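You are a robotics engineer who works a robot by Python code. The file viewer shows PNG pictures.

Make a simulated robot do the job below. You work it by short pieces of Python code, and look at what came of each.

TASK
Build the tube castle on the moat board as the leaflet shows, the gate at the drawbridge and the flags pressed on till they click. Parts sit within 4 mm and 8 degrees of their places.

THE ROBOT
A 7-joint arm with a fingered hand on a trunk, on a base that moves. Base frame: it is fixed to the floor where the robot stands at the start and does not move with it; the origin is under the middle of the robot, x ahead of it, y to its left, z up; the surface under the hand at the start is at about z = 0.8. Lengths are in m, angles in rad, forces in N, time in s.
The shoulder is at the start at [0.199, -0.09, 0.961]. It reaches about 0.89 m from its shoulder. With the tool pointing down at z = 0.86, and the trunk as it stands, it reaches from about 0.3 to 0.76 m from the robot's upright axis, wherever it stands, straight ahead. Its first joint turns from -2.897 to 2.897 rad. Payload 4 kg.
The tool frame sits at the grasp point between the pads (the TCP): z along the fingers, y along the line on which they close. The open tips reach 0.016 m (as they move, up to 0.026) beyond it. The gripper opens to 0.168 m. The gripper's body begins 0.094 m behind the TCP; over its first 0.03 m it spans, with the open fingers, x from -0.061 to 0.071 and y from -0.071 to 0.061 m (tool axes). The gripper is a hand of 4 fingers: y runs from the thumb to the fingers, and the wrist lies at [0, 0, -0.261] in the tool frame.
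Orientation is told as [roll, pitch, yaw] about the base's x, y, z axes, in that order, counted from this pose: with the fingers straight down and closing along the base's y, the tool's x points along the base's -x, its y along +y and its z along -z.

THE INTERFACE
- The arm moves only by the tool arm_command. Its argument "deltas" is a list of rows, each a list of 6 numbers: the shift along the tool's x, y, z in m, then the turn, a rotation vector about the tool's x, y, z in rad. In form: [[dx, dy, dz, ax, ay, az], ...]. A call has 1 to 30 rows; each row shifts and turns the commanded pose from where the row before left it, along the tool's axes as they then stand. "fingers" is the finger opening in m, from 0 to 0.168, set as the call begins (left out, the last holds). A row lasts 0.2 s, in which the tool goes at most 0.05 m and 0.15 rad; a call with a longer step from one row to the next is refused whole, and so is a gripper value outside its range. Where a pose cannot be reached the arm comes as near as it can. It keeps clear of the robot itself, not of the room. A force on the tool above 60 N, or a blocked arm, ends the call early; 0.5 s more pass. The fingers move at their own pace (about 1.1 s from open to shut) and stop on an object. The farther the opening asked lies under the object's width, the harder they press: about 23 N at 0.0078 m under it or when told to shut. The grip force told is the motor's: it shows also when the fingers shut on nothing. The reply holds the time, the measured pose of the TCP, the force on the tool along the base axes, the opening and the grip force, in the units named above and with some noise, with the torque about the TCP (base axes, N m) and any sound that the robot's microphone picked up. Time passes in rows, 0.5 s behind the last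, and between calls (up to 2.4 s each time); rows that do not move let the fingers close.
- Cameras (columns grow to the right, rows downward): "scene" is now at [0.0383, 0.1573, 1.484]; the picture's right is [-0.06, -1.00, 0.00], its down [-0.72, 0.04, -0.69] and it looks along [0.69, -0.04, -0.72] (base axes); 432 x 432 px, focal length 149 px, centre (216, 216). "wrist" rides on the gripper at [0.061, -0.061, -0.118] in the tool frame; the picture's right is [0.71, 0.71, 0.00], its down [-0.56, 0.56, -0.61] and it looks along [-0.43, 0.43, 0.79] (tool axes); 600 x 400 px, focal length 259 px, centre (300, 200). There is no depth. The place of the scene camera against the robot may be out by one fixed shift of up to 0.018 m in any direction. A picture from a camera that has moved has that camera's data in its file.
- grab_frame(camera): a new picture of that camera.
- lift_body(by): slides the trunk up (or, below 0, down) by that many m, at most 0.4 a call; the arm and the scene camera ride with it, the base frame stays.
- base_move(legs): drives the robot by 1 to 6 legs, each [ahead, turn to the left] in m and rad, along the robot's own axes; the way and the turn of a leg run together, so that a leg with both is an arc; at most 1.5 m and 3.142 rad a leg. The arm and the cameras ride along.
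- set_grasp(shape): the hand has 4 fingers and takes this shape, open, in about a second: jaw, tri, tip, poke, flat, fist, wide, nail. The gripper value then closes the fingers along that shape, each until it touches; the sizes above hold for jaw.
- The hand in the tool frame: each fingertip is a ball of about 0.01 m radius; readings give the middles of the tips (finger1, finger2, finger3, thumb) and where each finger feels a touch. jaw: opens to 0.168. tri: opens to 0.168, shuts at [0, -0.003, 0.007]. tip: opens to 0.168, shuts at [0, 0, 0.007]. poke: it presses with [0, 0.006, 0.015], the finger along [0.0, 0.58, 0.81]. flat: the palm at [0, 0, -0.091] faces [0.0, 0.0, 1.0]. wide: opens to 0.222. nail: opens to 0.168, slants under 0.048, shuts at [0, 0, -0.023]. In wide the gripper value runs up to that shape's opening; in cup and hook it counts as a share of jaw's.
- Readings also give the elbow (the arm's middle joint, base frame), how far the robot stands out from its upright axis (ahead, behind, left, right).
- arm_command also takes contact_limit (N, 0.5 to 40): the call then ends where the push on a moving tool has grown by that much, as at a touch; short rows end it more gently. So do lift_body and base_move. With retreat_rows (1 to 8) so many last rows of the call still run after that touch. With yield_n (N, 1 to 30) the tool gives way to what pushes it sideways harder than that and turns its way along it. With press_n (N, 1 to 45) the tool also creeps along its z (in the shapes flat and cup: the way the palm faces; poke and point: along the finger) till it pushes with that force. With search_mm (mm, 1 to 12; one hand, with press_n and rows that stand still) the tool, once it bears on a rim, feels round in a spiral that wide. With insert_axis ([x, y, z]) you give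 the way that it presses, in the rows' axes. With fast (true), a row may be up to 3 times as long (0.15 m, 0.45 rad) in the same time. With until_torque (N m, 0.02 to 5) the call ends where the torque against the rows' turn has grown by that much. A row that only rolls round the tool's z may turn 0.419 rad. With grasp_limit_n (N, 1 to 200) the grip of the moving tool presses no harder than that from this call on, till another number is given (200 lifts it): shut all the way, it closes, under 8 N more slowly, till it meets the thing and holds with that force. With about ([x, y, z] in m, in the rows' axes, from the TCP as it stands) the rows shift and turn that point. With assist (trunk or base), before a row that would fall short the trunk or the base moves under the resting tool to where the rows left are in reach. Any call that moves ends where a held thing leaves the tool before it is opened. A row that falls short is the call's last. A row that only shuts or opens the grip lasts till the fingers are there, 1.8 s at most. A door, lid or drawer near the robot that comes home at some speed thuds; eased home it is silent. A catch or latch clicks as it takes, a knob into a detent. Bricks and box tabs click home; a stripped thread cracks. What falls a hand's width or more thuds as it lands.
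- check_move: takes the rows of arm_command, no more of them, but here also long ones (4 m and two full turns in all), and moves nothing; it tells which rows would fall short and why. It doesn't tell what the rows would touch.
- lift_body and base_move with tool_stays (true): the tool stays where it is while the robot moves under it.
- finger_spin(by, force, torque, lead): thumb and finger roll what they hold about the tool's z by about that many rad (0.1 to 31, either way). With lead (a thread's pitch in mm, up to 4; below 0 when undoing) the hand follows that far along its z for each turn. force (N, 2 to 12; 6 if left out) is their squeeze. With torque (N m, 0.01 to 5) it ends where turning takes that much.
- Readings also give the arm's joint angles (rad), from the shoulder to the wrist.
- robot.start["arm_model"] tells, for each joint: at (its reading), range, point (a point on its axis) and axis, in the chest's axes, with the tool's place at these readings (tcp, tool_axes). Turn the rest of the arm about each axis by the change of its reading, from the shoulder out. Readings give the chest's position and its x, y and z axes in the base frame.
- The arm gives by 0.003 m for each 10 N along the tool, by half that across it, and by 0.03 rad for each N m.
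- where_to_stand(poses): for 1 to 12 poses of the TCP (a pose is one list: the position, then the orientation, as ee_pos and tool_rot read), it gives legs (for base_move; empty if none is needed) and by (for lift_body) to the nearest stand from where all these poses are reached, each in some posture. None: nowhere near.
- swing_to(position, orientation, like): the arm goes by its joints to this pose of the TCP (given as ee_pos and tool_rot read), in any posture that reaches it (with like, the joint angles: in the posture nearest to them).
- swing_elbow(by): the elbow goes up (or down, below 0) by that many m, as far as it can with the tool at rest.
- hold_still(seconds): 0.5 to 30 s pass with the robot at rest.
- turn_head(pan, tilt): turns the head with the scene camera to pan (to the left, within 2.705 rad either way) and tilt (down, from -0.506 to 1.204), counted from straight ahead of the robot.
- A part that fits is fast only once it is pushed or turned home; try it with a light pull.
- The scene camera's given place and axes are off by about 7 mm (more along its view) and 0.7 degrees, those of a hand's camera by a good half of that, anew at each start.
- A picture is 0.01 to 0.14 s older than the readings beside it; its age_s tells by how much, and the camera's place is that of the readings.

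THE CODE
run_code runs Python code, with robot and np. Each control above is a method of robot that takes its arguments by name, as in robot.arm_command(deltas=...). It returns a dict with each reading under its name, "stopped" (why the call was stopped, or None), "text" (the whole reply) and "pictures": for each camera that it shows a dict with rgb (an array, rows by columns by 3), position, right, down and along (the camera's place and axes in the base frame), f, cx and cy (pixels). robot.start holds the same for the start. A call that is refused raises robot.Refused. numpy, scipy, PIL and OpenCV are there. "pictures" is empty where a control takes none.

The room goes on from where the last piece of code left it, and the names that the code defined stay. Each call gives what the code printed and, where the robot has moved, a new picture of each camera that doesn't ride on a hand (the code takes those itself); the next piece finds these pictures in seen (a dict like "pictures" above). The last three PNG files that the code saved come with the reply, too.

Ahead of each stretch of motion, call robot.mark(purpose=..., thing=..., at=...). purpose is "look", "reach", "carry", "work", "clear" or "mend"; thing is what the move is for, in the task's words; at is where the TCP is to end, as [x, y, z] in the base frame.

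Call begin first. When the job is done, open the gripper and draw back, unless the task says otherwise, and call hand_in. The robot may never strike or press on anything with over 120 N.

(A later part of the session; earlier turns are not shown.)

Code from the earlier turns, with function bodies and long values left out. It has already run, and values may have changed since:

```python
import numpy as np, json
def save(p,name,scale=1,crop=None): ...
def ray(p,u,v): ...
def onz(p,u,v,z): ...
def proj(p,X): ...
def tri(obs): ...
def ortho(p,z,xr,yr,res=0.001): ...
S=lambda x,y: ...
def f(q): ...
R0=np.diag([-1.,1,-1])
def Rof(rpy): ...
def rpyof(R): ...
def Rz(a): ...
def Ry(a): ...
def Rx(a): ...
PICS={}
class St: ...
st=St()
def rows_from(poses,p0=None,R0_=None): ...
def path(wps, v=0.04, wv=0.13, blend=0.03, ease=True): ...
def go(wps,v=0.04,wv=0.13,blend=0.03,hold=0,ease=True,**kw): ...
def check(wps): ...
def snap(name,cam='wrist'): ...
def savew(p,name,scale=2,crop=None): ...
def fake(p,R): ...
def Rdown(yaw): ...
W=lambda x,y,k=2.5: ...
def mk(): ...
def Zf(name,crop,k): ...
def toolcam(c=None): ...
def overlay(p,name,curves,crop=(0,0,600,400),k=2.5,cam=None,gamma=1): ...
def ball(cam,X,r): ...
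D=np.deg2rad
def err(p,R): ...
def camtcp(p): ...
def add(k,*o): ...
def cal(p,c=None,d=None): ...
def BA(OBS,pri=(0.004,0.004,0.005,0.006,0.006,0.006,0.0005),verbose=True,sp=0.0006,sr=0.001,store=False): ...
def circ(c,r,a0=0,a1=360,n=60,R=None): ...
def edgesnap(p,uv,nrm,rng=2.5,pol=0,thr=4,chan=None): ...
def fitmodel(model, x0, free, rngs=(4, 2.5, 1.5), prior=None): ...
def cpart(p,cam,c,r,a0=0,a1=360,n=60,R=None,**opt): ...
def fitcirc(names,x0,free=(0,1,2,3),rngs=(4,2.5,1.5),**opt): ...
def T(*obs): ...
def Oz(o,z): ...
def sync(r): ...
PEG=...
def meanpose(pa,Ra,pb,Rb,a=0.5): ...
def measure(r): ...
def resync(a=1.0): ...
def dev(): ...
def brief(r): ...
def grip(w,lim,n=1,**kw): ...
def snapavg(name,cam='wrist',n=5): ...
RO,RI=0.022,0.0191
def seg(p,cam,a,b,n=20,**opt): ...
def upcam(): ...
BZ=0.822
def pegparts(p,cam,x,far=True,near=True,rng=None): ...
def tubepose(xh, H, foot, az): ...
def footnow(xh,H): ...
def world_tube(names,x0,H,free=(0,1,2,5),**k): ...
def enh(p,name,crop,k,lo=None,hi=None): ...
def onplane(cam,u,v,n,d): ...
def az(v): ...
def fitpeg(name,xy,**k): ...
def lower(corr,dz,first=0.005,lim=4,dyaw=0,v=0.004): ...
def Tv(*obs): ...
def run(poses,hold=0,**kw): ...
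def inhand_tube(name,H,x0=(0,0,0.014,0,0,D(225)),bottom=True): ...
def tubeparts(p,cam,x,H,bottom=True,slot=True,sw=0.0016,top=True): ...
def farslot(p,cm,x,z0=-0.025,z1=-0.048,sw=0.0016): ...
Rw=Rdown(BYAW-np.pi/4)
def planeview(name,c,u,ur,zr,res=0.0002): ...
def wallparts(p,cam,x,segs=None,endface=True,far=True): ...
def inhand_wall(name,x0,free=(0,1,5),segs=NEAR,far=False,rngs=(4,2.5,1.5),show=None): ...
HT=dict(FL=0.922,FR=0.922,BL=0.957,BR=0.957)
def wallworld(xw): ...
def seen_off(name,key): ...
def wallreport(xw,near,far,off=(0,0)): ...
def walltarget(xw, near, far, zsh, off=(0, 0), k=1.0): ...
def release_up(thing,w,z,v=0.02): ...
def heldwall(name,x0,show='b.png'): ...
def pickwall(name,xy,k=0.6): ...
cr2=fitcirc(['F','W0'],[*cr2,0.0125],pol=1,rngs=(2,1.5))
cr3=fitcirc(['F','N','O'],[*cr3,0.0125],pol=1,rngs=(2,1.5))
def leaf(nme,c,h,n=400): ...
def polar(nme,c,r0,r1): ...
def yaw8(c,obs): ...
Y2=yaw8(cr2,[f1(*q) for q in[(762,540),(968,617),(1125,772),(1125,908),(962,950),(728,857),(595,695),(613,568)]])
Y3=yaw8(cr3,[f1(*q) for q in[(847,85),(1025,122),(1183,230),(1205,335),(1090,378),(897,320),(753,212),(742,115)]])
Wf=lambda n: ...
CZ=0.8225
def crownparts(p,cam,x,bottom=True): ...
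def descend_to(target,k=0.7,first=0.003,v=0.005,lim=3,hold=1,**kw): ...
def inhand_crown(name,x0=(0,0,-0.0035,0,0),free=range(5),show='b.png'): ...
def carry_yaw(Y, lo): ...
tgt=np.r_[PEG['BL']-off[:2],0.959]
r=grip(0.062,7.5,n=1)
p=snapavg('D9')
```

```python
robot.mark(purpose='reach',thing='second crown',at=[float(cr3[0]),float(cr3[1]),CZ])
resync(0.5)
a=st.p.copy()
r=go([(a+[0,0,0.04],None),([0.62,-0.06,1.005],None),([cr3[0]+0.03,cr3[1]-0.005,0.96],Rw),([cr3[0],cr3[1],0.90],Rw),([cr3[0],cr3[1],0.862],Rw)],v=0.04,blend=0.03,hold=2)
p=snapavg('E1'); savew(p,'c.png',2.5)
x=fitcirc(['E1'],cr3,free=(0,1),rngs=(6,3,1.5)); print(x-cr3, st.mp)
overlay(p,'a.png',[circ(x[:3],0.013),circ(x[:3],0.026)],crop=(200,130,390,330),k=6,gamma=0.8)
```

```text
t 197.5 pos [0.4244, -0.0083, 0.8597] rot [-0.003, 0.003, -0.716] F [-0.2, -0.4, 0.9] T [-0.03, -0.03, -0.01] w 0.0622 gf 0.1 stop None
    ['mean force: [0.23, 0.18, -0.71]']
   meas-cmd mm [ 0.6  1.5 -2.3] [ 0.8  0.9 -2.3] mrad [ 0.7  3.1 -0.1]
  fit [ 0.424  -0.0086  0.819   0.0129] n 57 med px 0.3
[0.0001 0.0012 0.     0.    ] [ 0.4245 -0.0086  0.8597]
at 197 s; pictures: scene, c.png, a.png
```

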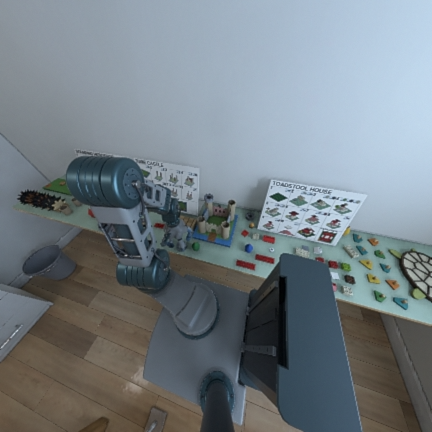

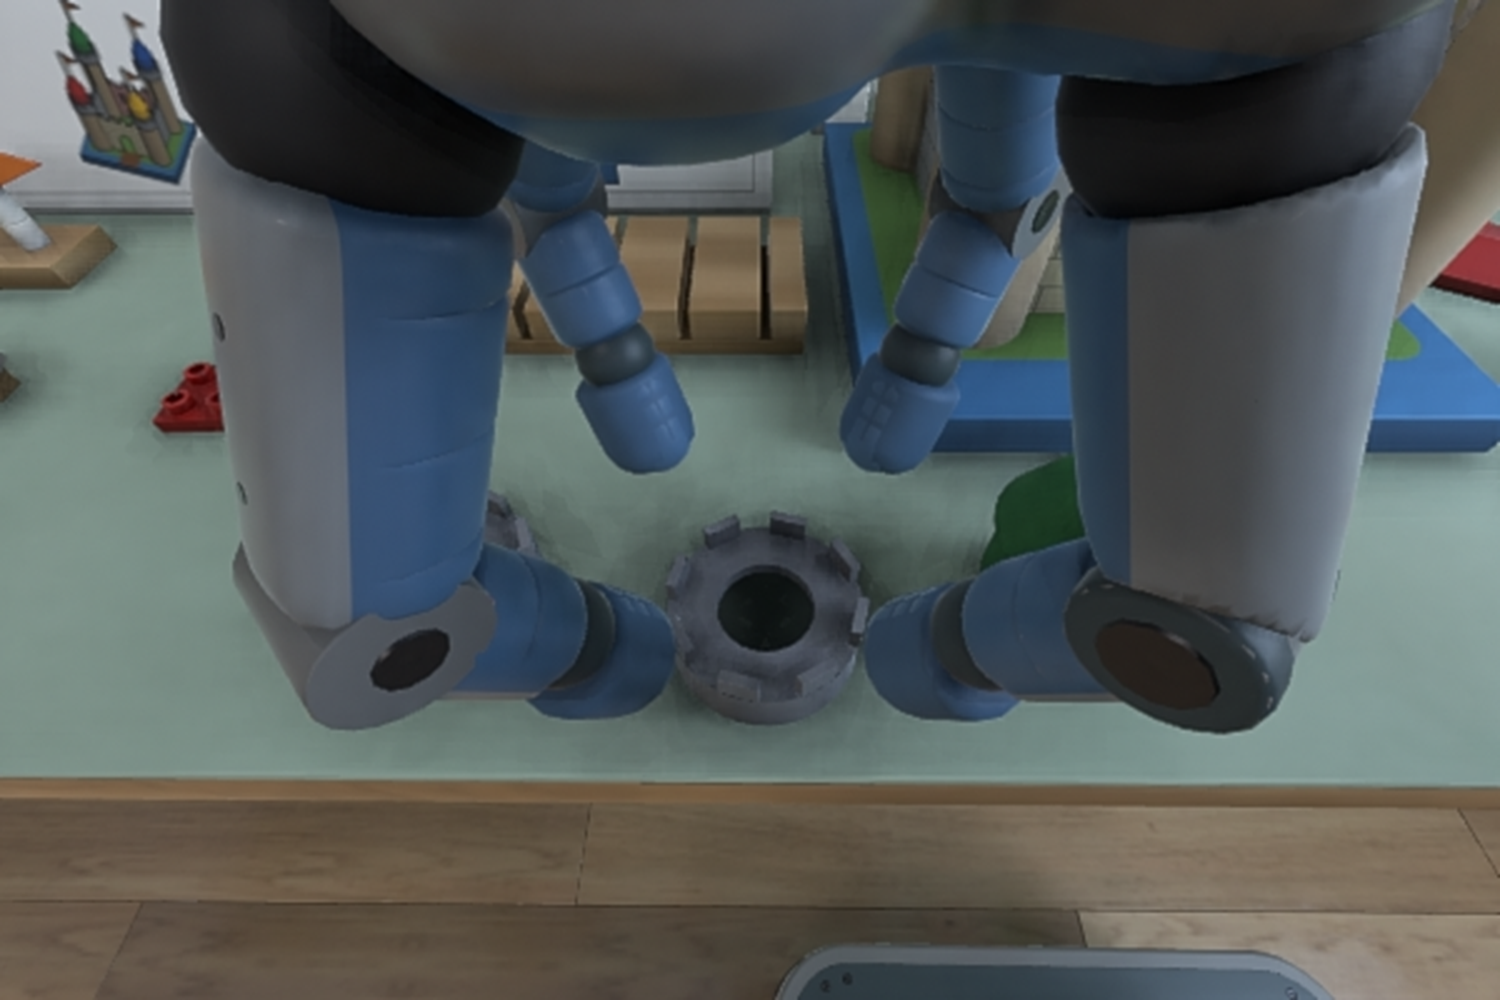

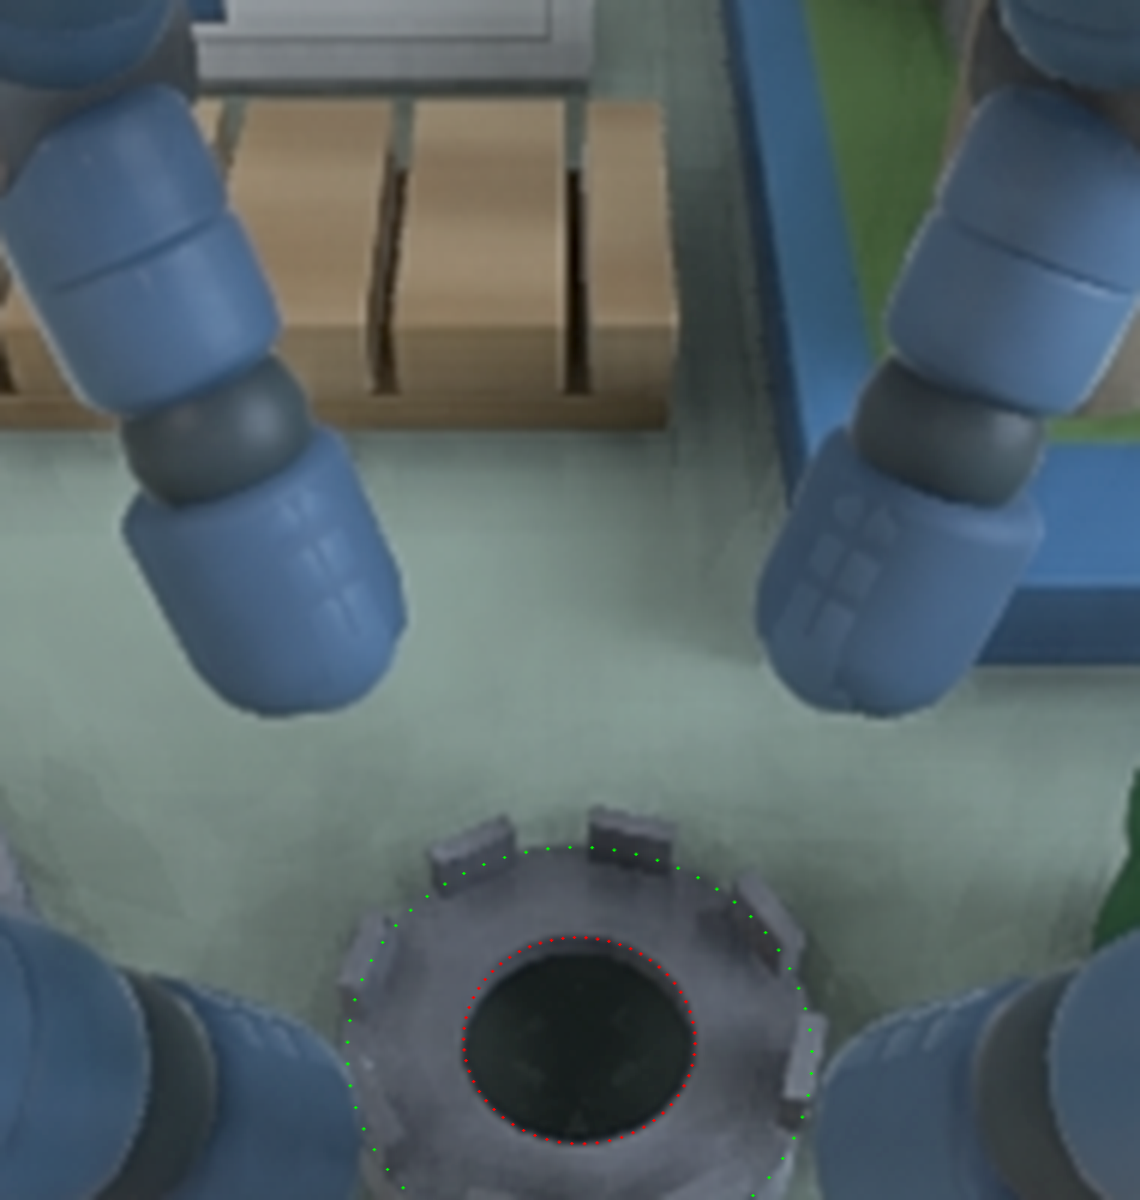

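```python
Z=Zf('E1',(200,130,390,330),6)
Y=yaw8(x,[Z(470,838),Z(632,818),Z(778,903),Z(812,1052),Z(367,950)]); print(Y)
r=descend_to([x[0],x[1],CZ],k=0.9,first=0.008,v=0.008,lim=5)
r=grip(0.0,7.5)
p=snapavg('E2'); zc=x[2]-st.mp[2]; print('deck rel',zc)
xc=inhand_crown('E2',(0,0,zc,0,0),free=(0,1))
print(carry_yaw(Y[0],-60))
```

```text
(np.float64(34.336214151522114), np.float64(0.9974808484046018))
t 199.3 pos [0.4213, -0.0111, 0.8241] rot [-0.003, 0.003, -0.716] F [0.3, 0.1, 0.0] T [0.01, 0.01, -0.01] w 0.0622 gf 0.0 stop None
   meas-cmd mm [-2.1 -1.4 -0.7] [-0.4  0.2 -1. ] mrad [ 0.5  4.2 -0.5]
t 200.7 pos [0.421, -0.0111, 0.8244] rot [-0.003, 0.003, -0.716] F [0.1, -0.1, 1.0] T [0.03, 0.02, 0.03] w 0.0499 gf 7.8 stop None
    ['mean force: [-0.07, 0.04, 0.02]', 'touch: [[0.0271, 0.0009, 0.0066], [-0.0021, 0.027, 0.0058], [-0.0265, -0.0013, 0.0061], [0.0017, -0.0256, 0.0074]]']
   meas-cmd mm [-2.4 -1.4 -0.4] [-0.7  0.3 -0.8] mrad [ 0.6  3.9 -0.3]
    tips [[0.0338, -0.0001, 0.006], [0.0005, 0.0333, 0.0057], [-0.0324, -0.0007, 0.0056], [0.0003, -0.0329, 0.0059]]
deck rel -0.00523142925058151
  fit [-0.0005  0.0008 -0.0052  0.      0.    ] n 55 med px 0.38
  fit [-0.0009  0.0006 -0.0052  0.      0.    ] n 59 med px 0.24
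   deck mm [-0.9  0.6 -5.2] tilt mrad [0. 0.]
-26.195169806333453
at 201 s; pictures: scene, b.png
```

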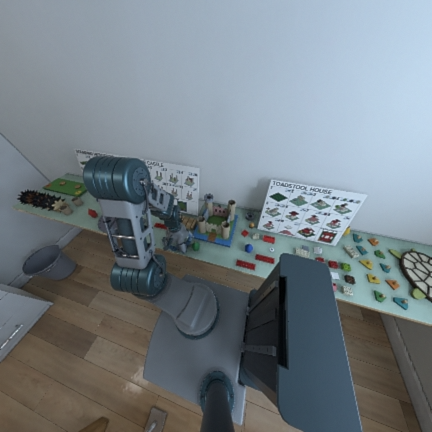

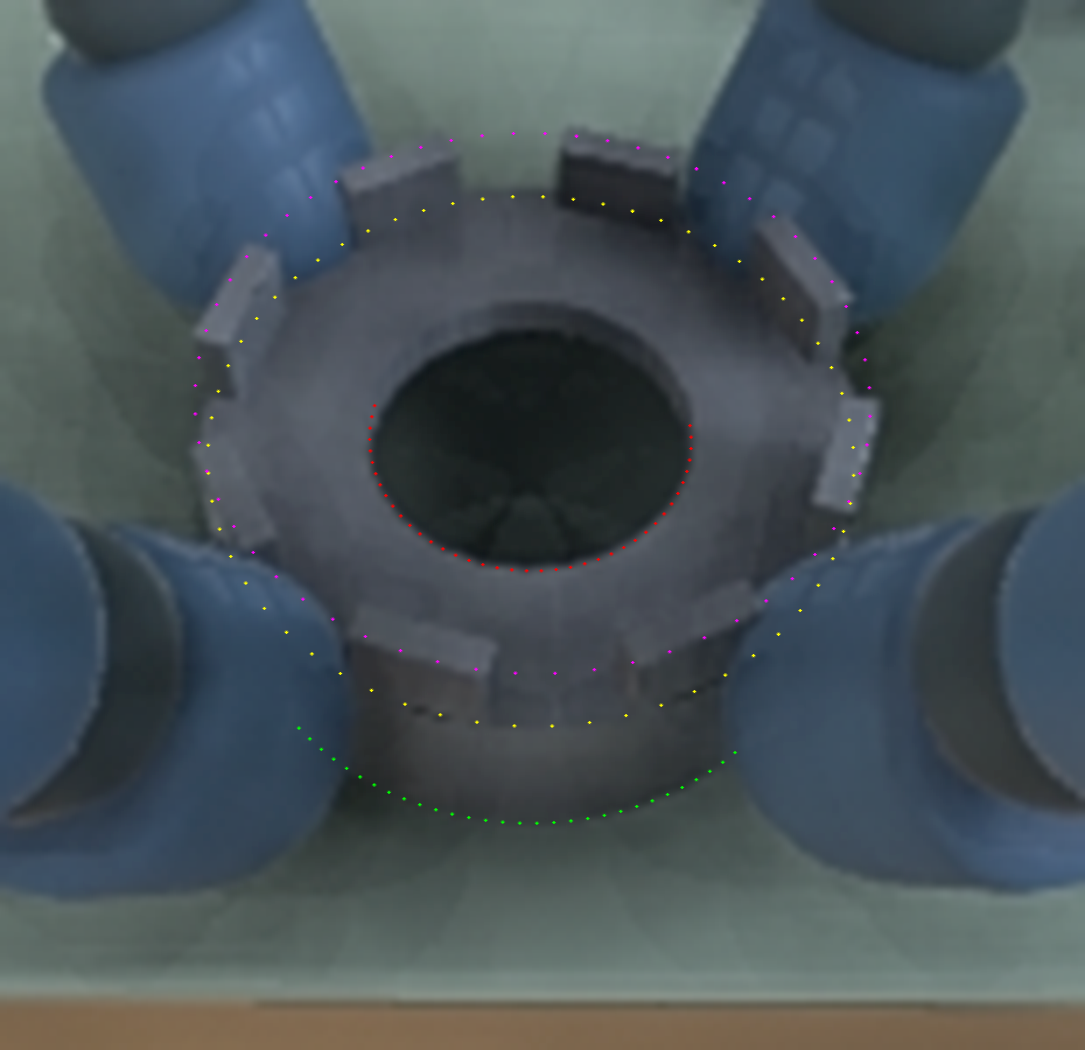

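```python
Z=Zf('E2',(215,100,370,250),7)
cw=st.mp+st.mR@R0@xc[:3]
Y=yaw8(cw,[Z(402,160),Z(622,148),Z(805,257),Z(848,453),Z(237,292),Z(423,640)]); print(Y)
yy=carry_yaw(Y[0],-60); Rc=Rdown(D(yy)); print(yy, rpyof(Rw), rpyof(Rc))
def crown_target(key,R): 
    off=R@R0@xc[:3]; return np.r_[PEG[key]-off[:2],HT[key]+0.003-off[2]]
tg=crown_target('FL',Rc); print(tg)
```

```text
(np.float64(30.839501355161914), np.float64(0.9932190708589065))
-22.698457009973254 [ 0.      0.     -0.7142] [ 0.      0.     -0.3962]
[ 0.5559 -0.0786  0.9302]
at 201 s; pictures: none, as the robot has not moved
```

```python
robot.mark(purpose='carry',thing='second crown',at=tg.round(4).tolist())
a=st.p.copy()
r=go([(a+[0,0,0.07],None),([0.47,-0.03,0.975],Rc),([tg[0],tg[1],0.985],Rc),([tg[0],tg[1],0.962],Rc)],v=0.035,blend=0.025,hold=3)
p=snapavg('E3'); savew(p,'c.png',2.5)
xc=inhand_crown('E3',xc,free=(0,1))
overlay(p,'a.png',[circ([*PEG['FL'],HT['FL']],0.022),circ([*PEG['FL'],HT['FL']],0.0191)],crop=(200,90,390,290),k=6,gamma=0.8)
print(st.mp, crown_target('FL',st.mR))
```

```text
t 203.4 pos [0.5554, -0.0785, 0.9612] rot [-0.003, 0.001, -0.394] F [-0.1, 0.2, -0.2] T [0.01, 0.02, 0.08] w 0.0501 gf 7.1 stop None
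    ['mean force: [-0.06, -0.26, -0.31]', 'touch: [[0.0269, 0.0011, 0.0067], [-0.0013, 0.027, 0.0056], [-0.0262, -0.0022, 0.0063], [0.0011, -0.0255, 0.0063]]']
   meas-cmd mm [-0.5  0.1 -0.8] [-0.6  1.7 -0.5] mrad [-2.6  0.5  1.3]
  fit [-0.0003  0.0007 -0.0052  0.      0.    ] n 42 med px 0.48
  fit [-0.0008  0.0006 -0.0052  0.      0.    ] n 49 med px 0.22
   deck mm [-0.8  0.6 -5.2] tilt mrad [0. 0.]
[ 0.5553 -0.0777  0.9613] [ 0.5558 -0.0785  0.9302]
at 203 s; pictures: scene, c.png, b.png, a.png
```

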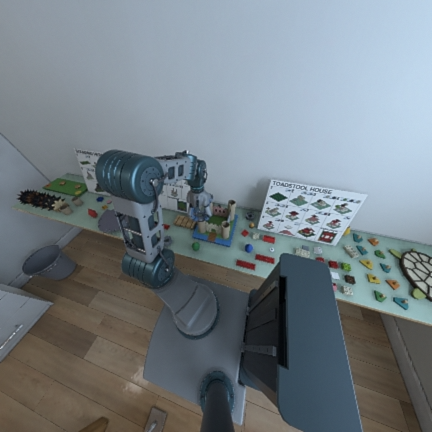

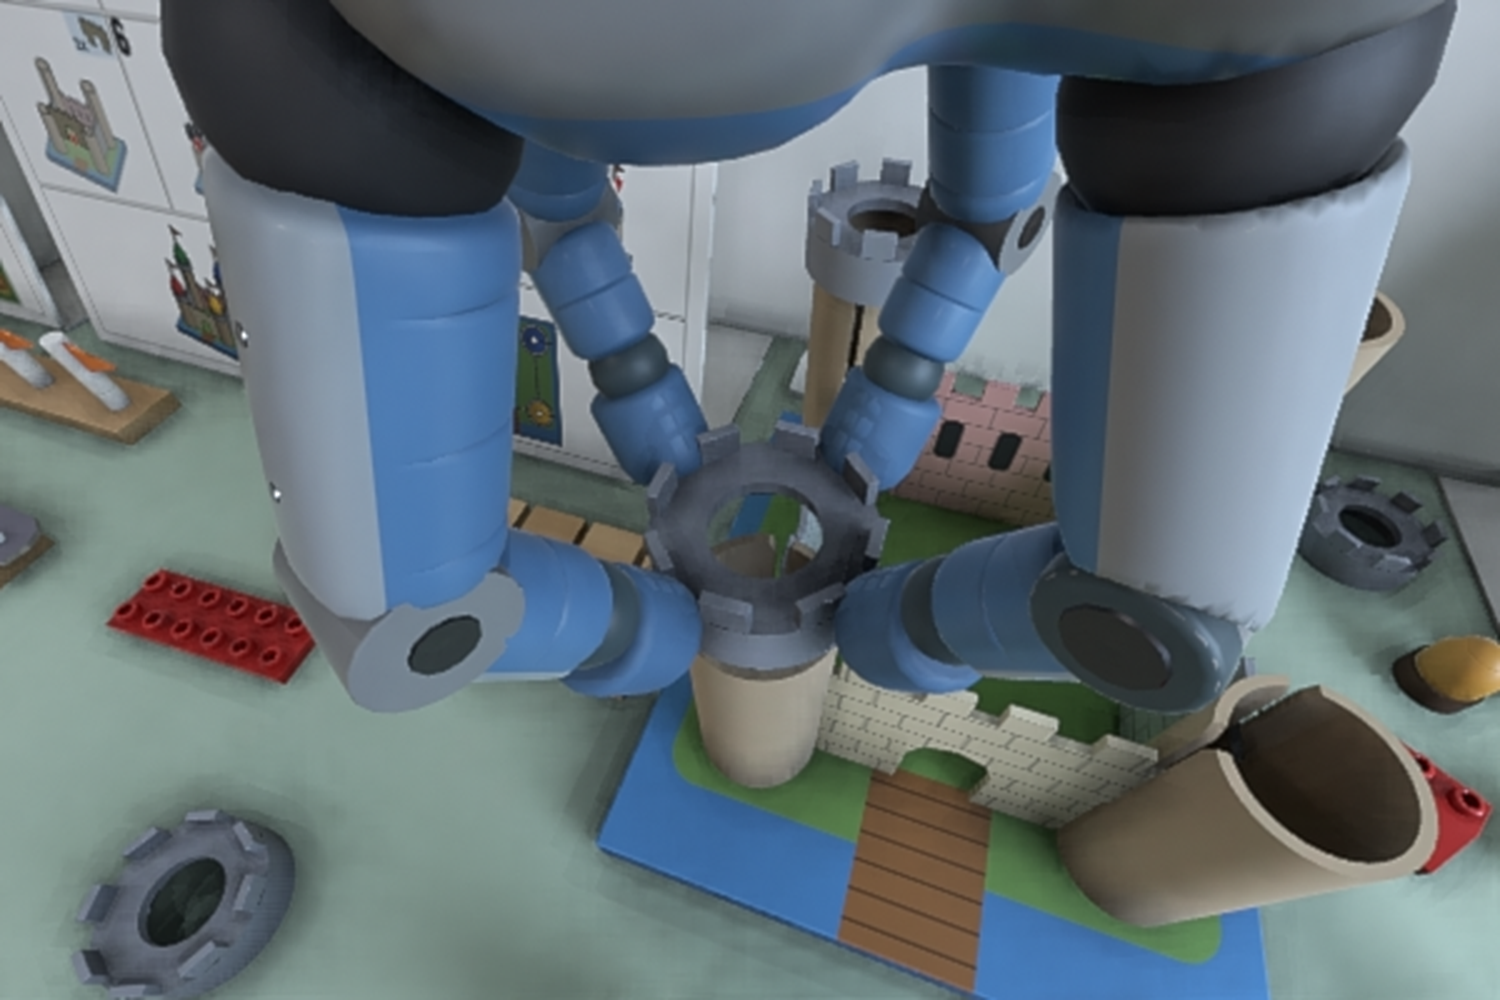

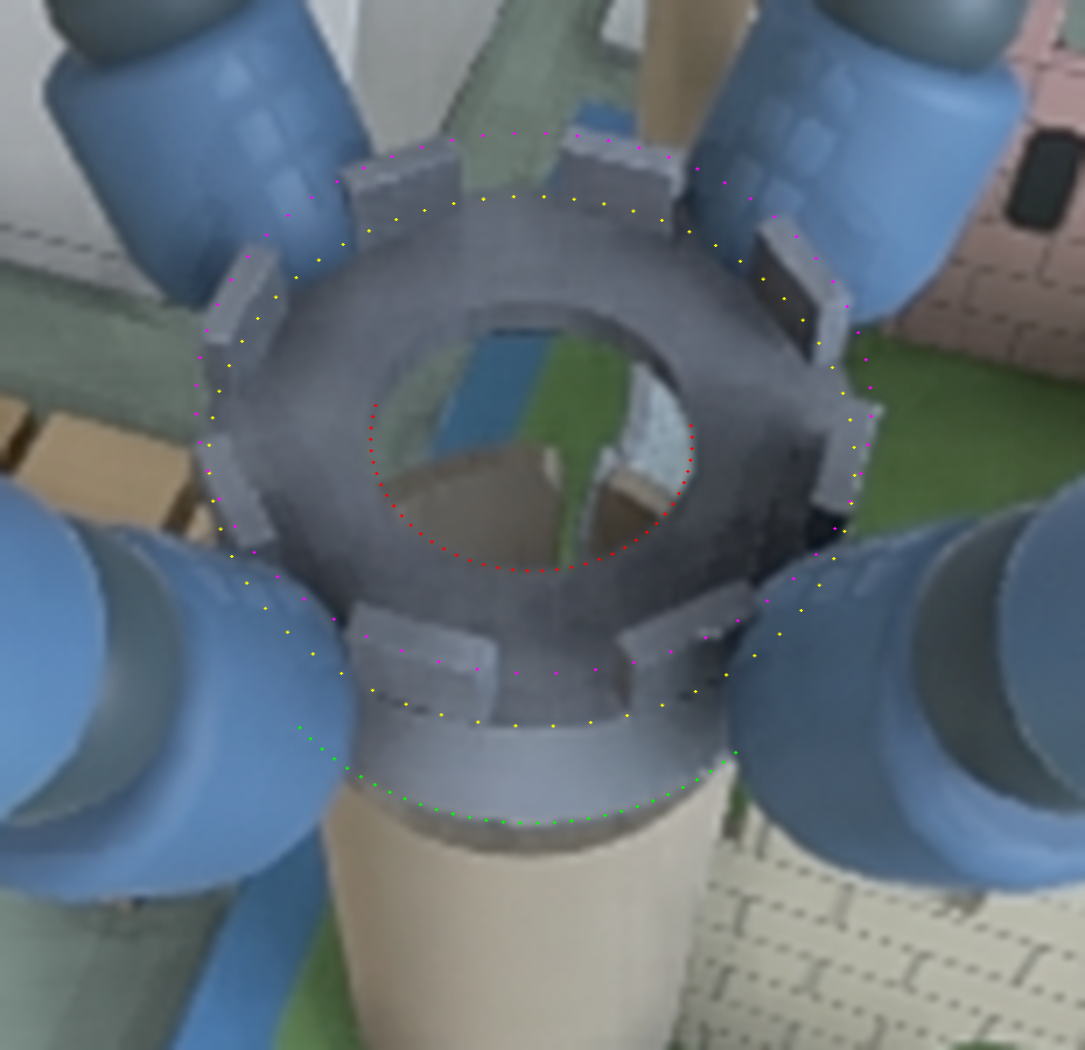

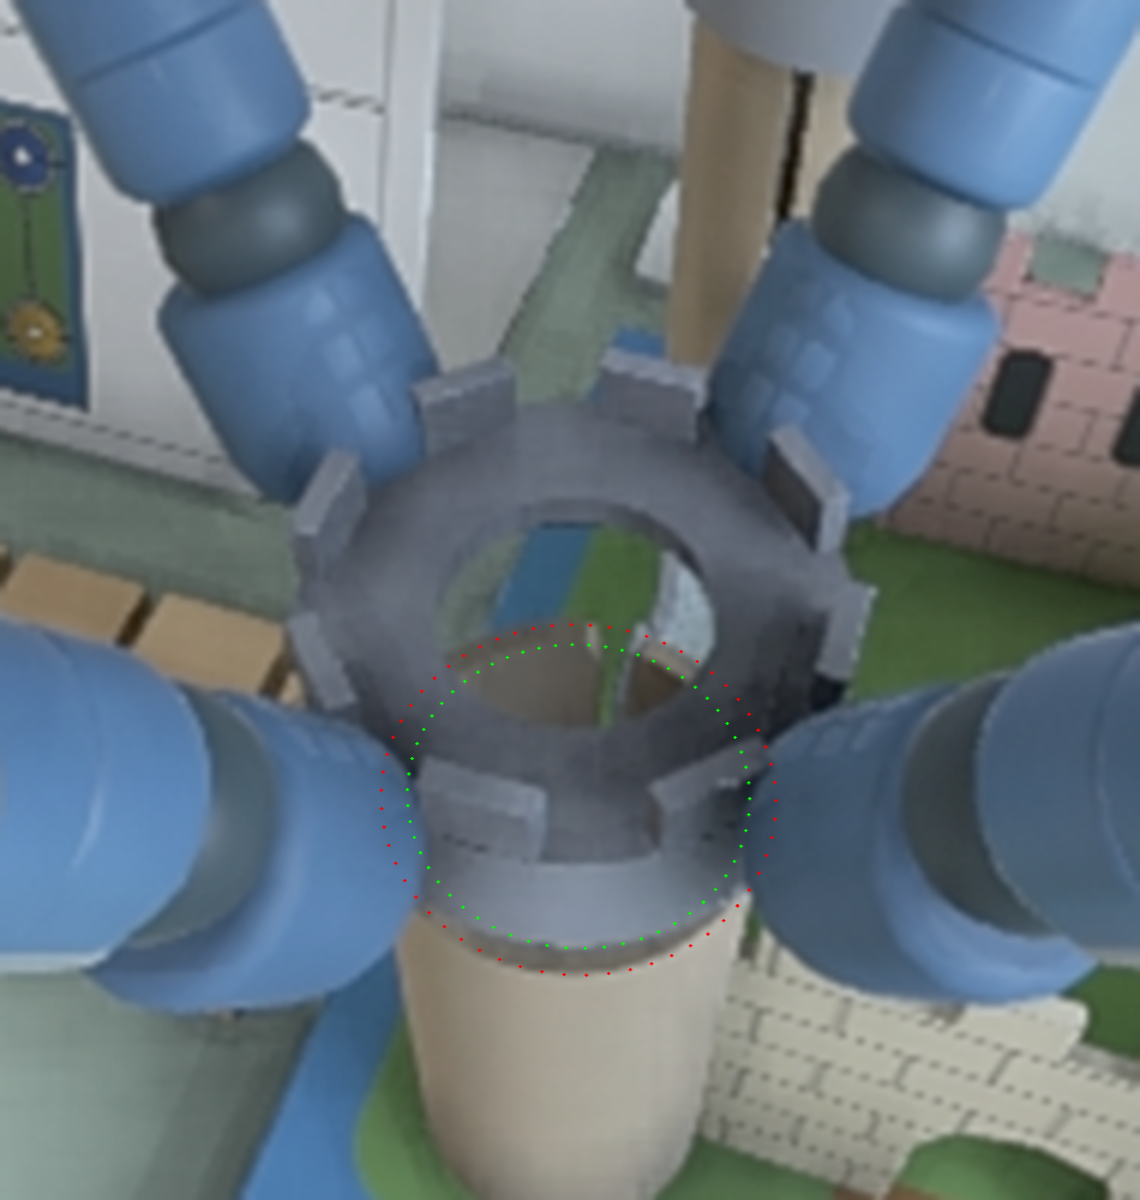

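```python
tg=crown_target('FL',st.mR)
r=descend_to(tg-[0,0,0.003],k=0.7,first=0.005,v=0.005,lim=6)
p=snapavg('E4')
def showseat(p,key,name='a.png'): overlay(p,name,[circ([*PEG[key],HT[key]+0.003],0.013),circ([*PEG[key],HT[key]-0.014],0.026)],crop=(200,90,390,290),k=6,gamma=0.8)
showseat(p,'FL'); print(st.mp-tg)
```

```text
t 205.1 pos [0.5564, -0.0806, 0.9418] rot [-0.001, 0.003, -0.394] F [-0.4, 0.4, 2.3] T [0.0, 0.03, 0.0] w 0.0502 gf 7.7 stop stopped in row 6: the force on the tool changed by as much as was asked; the commanded pose now lies on the row's line, as far along as the tool got
    ['touch: [[0.0272, 0.0012, 0.0057], [-0.001, 0.0263, 0.0072], [-0.0261, -0.0006, 0.0072], [0.0009, -0.0259, 0.0066]]', "stopped in row 6: the force on the tool changed by as much as was asked; the commanded pose now lies on the row's line, as far along as the tool got"]
   meas-cmd mm [ 0.2 -1.4 -0.4] [-0.2 -0.5  0.4] mrad [-0.5  2.1  0.3]
[ 0.0004 -0.0016  0.012 ]
at 205 s; pictures: scene, a.png
```

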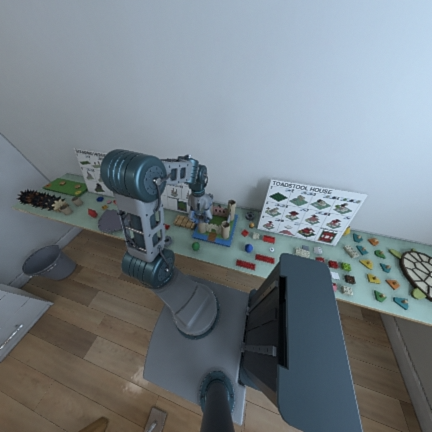

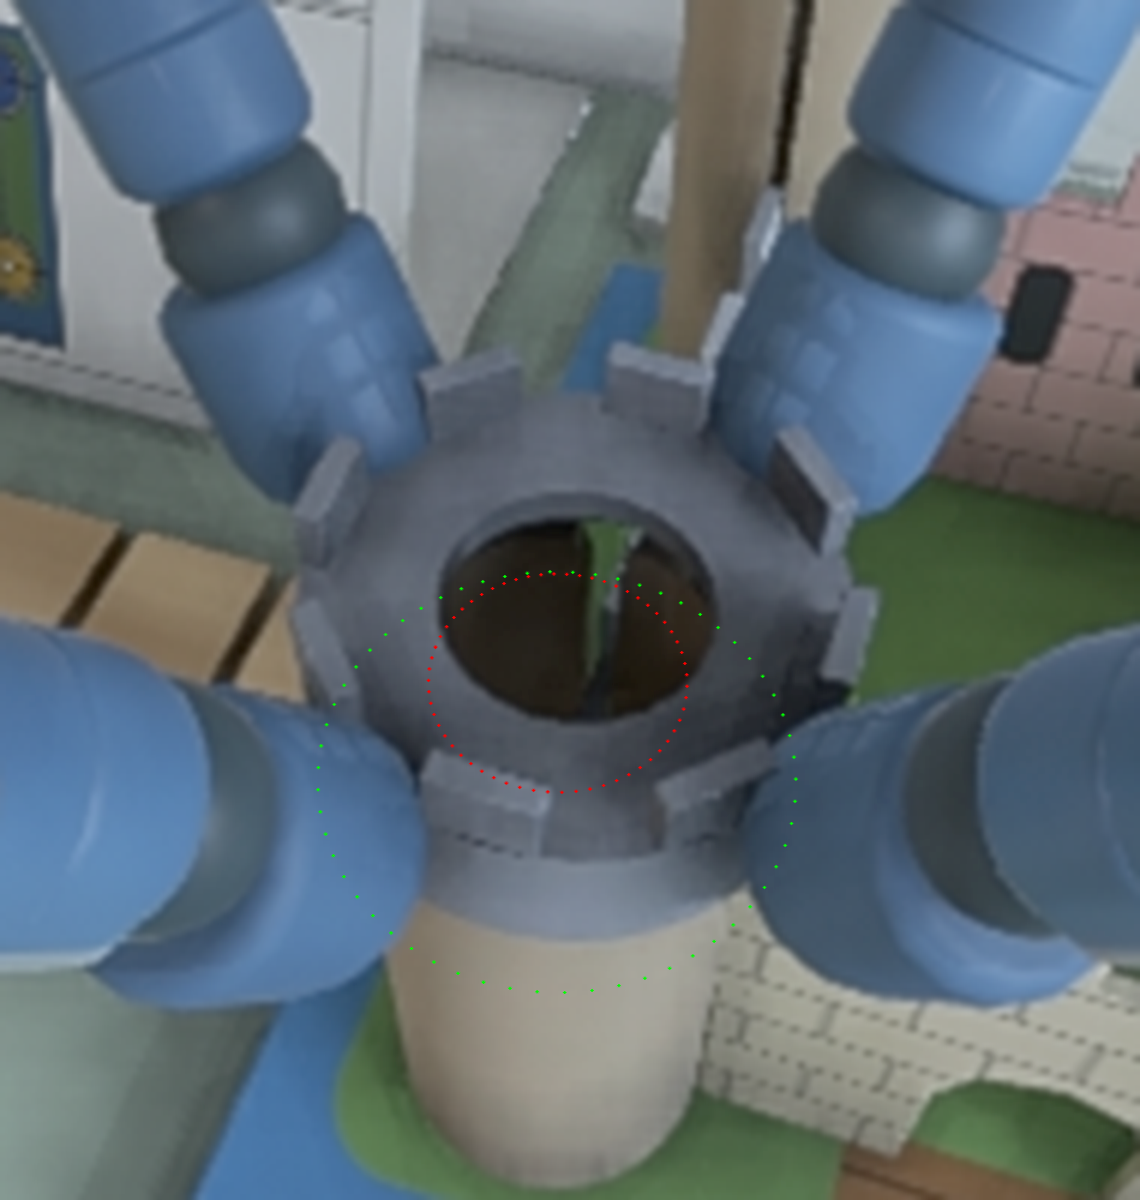

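```python
robot.mark(purpose='work',thing='second crown',at=tg.round(4).tolist())
a=st.p.copy()
r=run([(a+[-0.0003,0.0008,0],st.R),(a+[-0.0006,0.0016,0],st.R)],hold=8,press_n=4)
p=snapavg('E5'); showseat(p,'FL'); print(st.mp-tg)
```

```text
t 207.4 pos [0.5548, -0.0786, 0.9419] rot [-0.001, 0.001, -0.394] F [0.6, 0.5, 5.1] T [0.09, 0.01, 0.0] w 0.0502 gf 7.2 stop None
    ['mean force: [0.04, -0.24, 3.46]', 'touch: [[0.0266, -0.0005, 0.0061], [-0.0009, 0.0272, 0.007], [-0.0265, -0.0007, 0.0064], [0.001, -0.0263, 0.0068]]']
   meas-cmd mm [-0.8 -1.   0.2] [-0.6  0.  -0.2] mrad [-0.4  0.2  1.4]
[-0.0009  0.0005  0.0115]
at 207 s; pictures: scene, a.png
```

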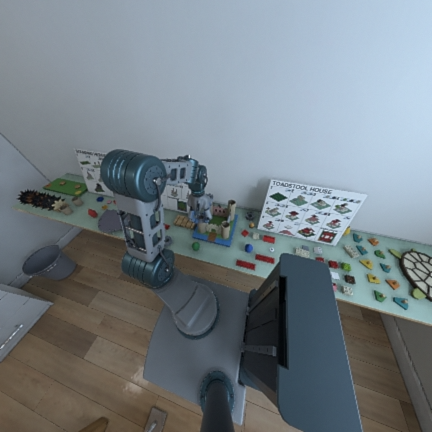

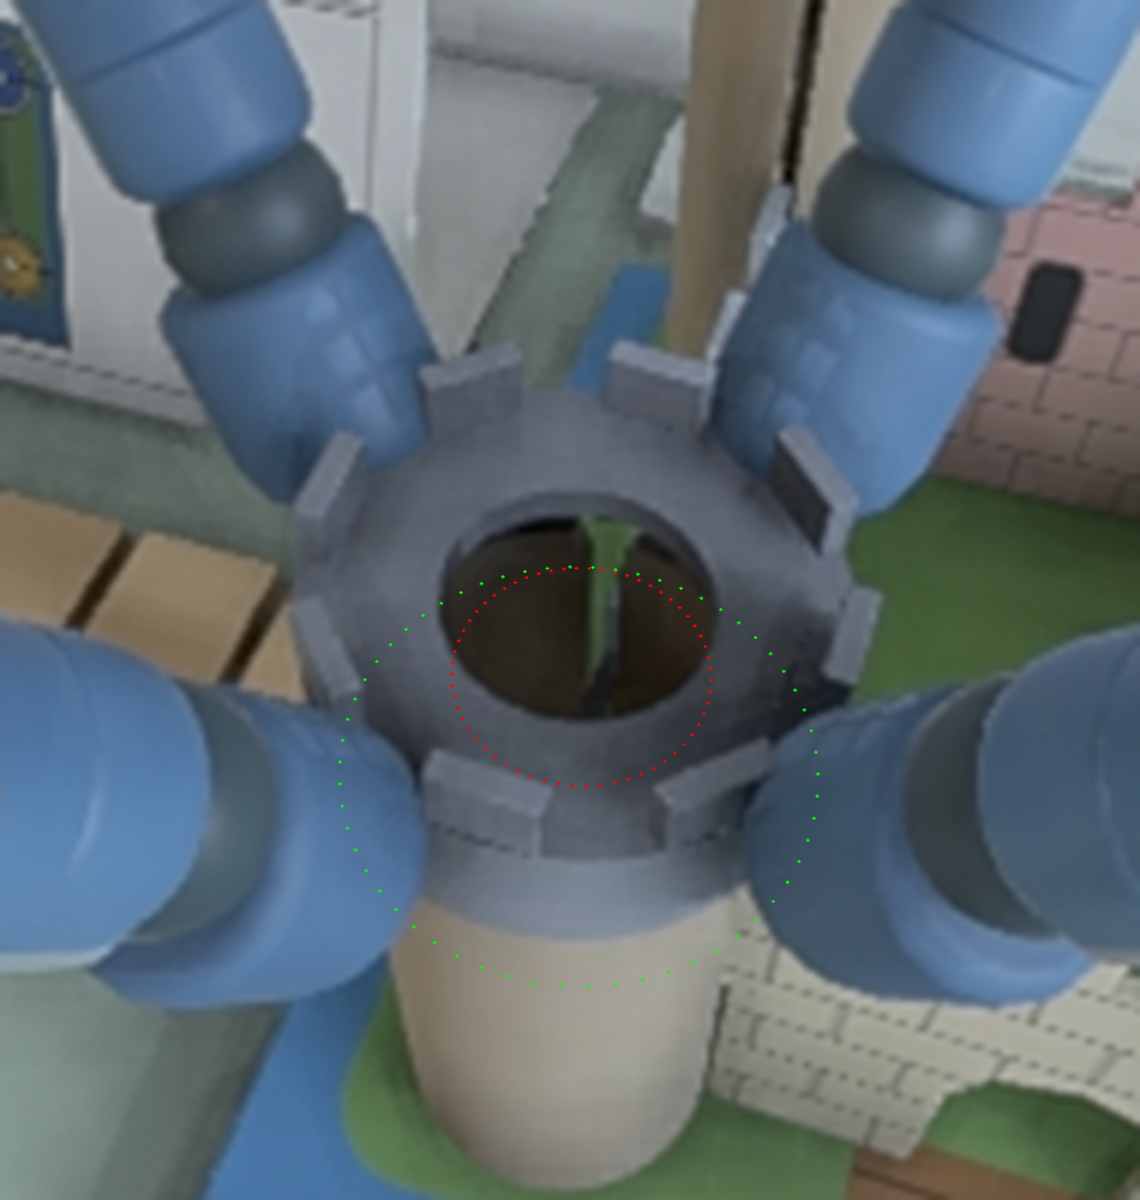

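```python
def tubeparts(p,cam,key,x,z0=None,z1=None,n=25):
    # silhouettes of a tube whose axis goes from x[0:2] at the board to x[2:4] at its top
    o=[]; a=np.r_[x[0:2],BZ]; b=np.r_[x[2:4],HT[key]]
    v=((a+b)/2-cam['position'])[:2]; d=np.linalg.norm(v); u=v/d; w=np.array([-u[1],u[0]]); s=RO/d; c=np.sqrt(1-s*s)
    t0=0.05 if z0 is None else (z0-BZ)/(HT[key]-BZ); t1=0.9 if z1 is None else (z1-BZ)/(HT[key]-BZ)
    for sg in(1,-1):
        e=np.r_[RO*(sg*c*w-s*u),0]; o.append(seg(p,cam,a+(b-a)*t0+e,a+(b-a)*t1+e,n,thr=3))
    an=np.rad2deg(np.arctan2(-u[1],-u[0])); o.append(cpart(p,cam,a,RO,an-60,an+60,30,thr=4))
    return o
for nm in('E3','E4','E5'):
    p=PICS[nm]; c_=cal(p)
    x,_=fitmodel(lambda x:tubeparts(p,c_,'FL',x,0.83,0.885),[*PEG['FL'],*PEG['FL']],(0,1,2,3),rngs=(4,2,1.5),prior=lambda x:np.array([(x[2:4]-x[0:2])@np.array([np.cos(D(202)),np.sin(D(202))])*1000]))
    print(nm,np.round((x-np.r_[PEG['FL'],PEG['FL']])*1000,1))
    xx=inhand_crown(nm,xc,free=(0,1,3,4),show='b.png'); print('   crown',np.round((p['tcp']+p['R']@R0@xx[:3]-np.r_[PEG['FL'],HT['FL']])*1000,1))
overlay(p,'a.png',[q[2] for q in tubeparts(p,c_,'FL',x)],crop=(200,70,390,270),k=6,gamma=0.8)
```

```text
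fit [ 0.5552 -0.0772  0.5536 -0.0765] n 81 med px 0.16
E3 [-0.1  0.5 -1.7  1.2]
  fit [-0.0003  0.0007 -0.0052  0.      0.    ] n 41 med px 0.47
  fit [-0.0008  0.0006 -0.0052 -0.0106  0.0137] n 49 med px 0.15
   deck mm [-0.8  0.6 -5.2] tilt mrad [-10.6  13.7]
   crown [-0.5  0.8 34.1]
  fit [ 0.5562 -0.0775  0.5539 -0.0769] n 73 med px 0.15
E4 [ 0.9  0.2 -1.4  0.8]
  fit [-0.0001  0.0007 -0.0052  0.      0.    ] n 56 med px 0.28
  fit [-0.0004  0.0008 -0.0052  0.0214  0.0409] n 64 med px 0.14
   deck mm [-0.4  0.8 -5.2] tilt mrad [21.4 40.9]
   crown [ 0.9 -1.5 15. ]
  fit [ 0.5552 -0.0766  0.5516 -0.0755] n 72 med px 0.18
E5 [-0.1  1.1 -3.7  2.2]
  fit [ 0.0001  0.0008 -0.0052  0.      0.    ] n 56 med px 0.22
  fit [-0.0003  0.0009 -0.0052  0.0277  0.0531] n 65 med px 0.13
   deck mm [-0.3  0.9 -5.2] tilt mrad [27.7 53.1]
   crown [-0.3  0.6 14.5]
at 207 s; pictures: b.png, a.png
```

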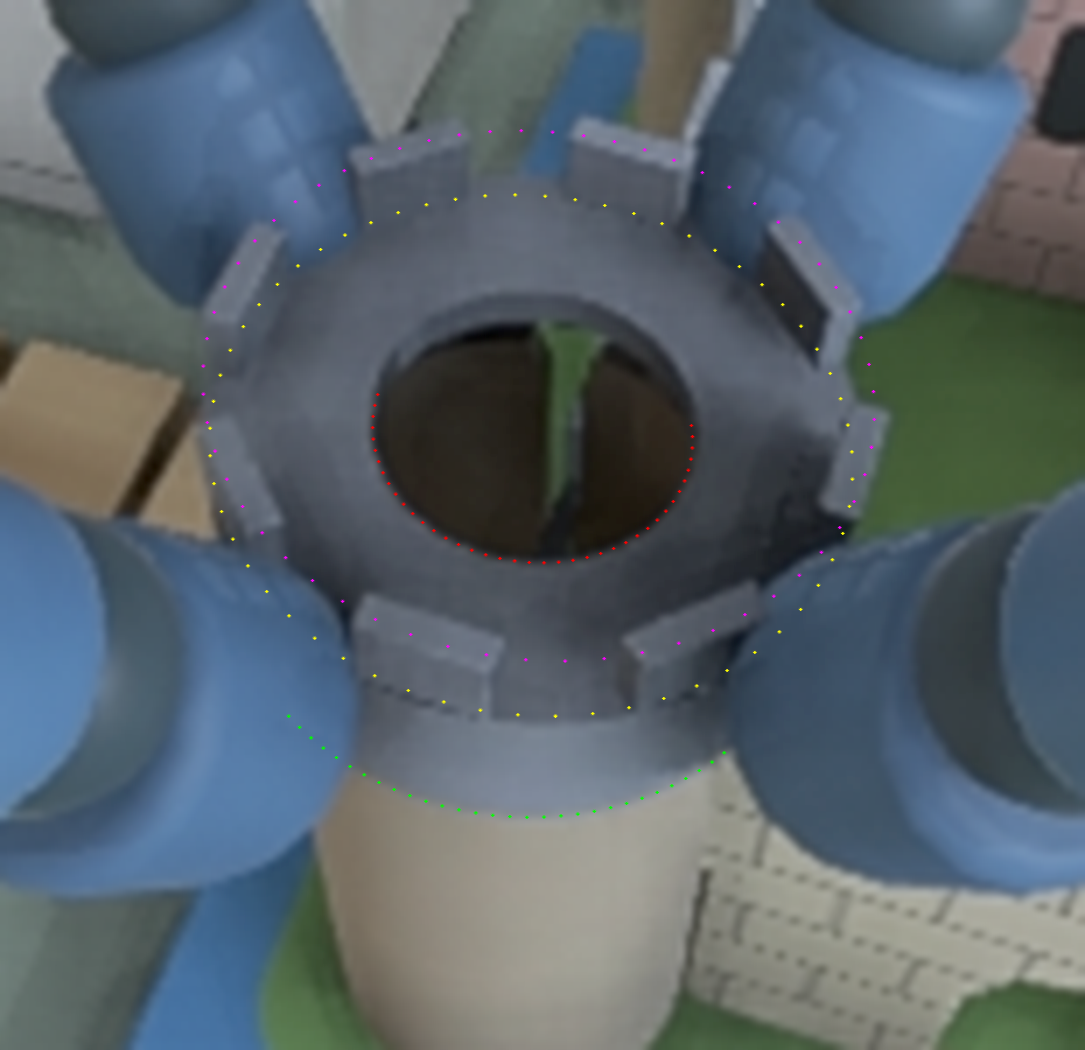

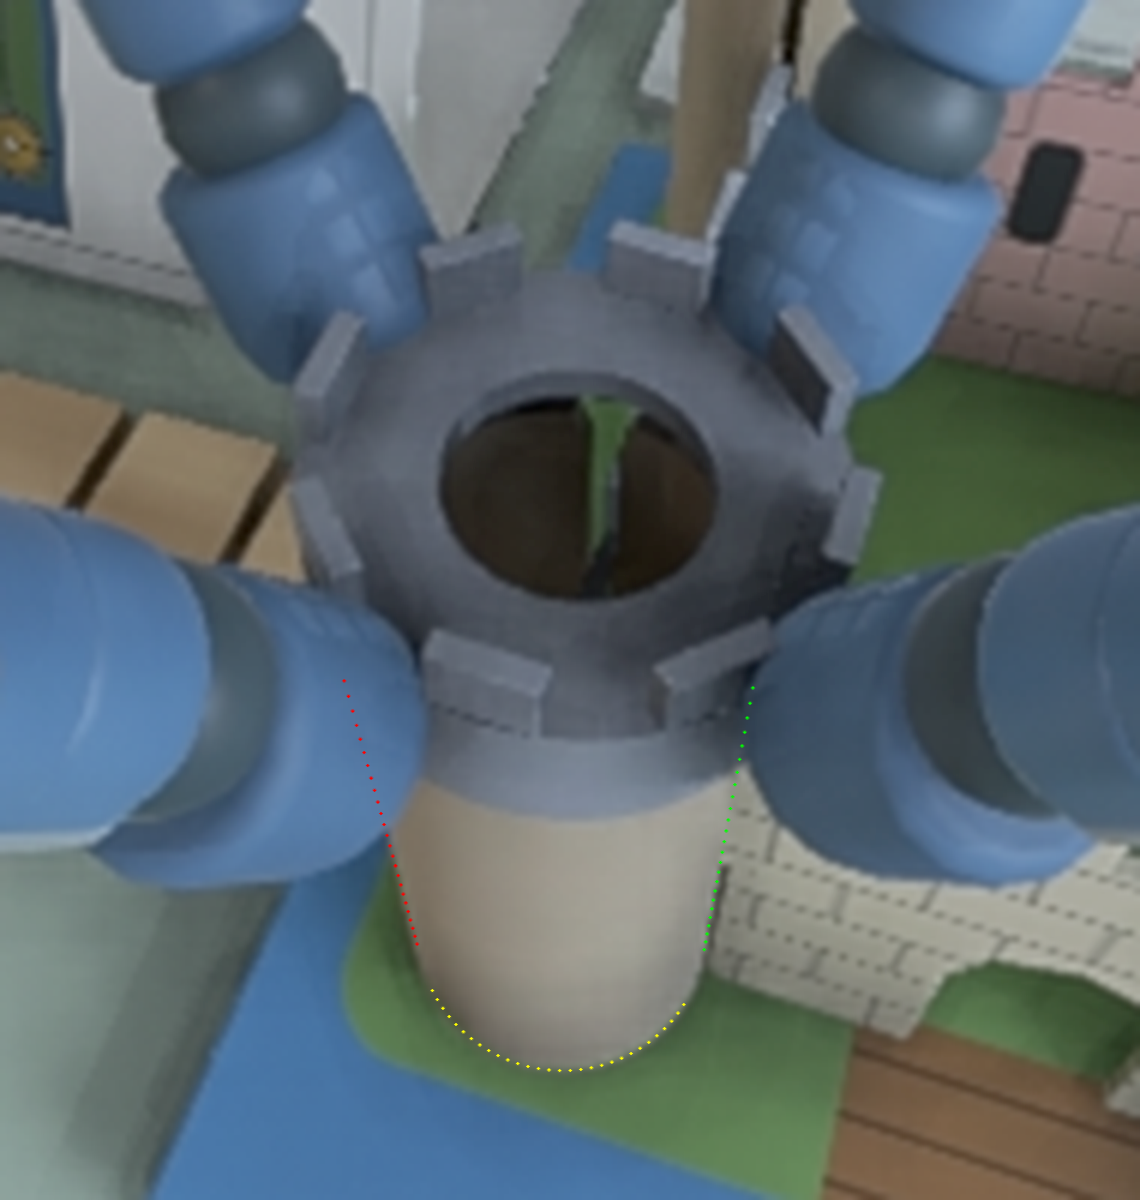

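```python
robot.mark(purpose='mend',thing='second crown',at=tg.round(4).tolist())
r=run([(st.p+[0,0,0.0035],st.R)],hold=1)
nm='E6'; p=snapavg(nm); c_=cal(p)
x,_=fitmodel(lambda x:tubeparts(p,c_,'FL',x,0.83,0.87),[*PEG['FL'],*PEG['FL']],(0,1,2,3),rngs=(4,2,1.5),prior=lambda x:np.array([(x[2:4]-x[0:2])@np.array([np.cos(D(202)),np.sin(D(202))])*1000]))
print(nm,np.round((x-np.r_[PEG['FL'],PEG['FL']])*1000,1))
xx=inhand_crown(nm,xc,free=(0,1,3,4),show='b.png'); print('   crown',np.round((p['tcp']+p['R']@R0@xx[:3]-np.r_[PEG['FL'],HT['FL']])*1000,1))
overlay(p,'a.png',[circ([*PEG['FL'],HT['FL']],0.022),circ([*PEG['FL'],HT['FL']],0.0191),circ([*PEG['FL'],BZ],0.022)],crop=(200,70,390,270),k=6,gamma=0.7)
```

```text
t 207.9 pos [0.5547, -0.0785, 0.9428] rot [-0.003, 0.001, -0.394] F [0.3, -0.3, -0.2] T [0.03, 0.02, 0.02] w 0.0501 gf 6.9 stop None
    ['touch: [[0.0266, 0.0002, 0.0062], [-0.0017, 0.0269, 0.0059], [-0.0255, -0.0015, 0.0061], [0.001, -0.0262, 0.0075]]']
   meas-cmd mm [-0.9 -0.9 -2.4] [ 0.1 -0.7 -2.5] mrad [-1.7  1.6  1. ]
  fit [ 0.5551 -0.0768  0.5523 -0.0772] n 80 med px 0.14
E6 [-0.2  0.9 -3.   0.5]
  fit [-0.0004  0.0007 -0.0052  0.      0.    ] n 54 med px 0.29
  fit [-0.0005  0.0008 -0.0052  0.0134  0.0249] n 65 med px 0.08
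   deck mm [-0.5  0.8 -5.2] tilt mrad [13.4 24.9]
   crown [-0.3  0.2 15.5]
at 208 s; pictures: scene, b.png, a.png
```

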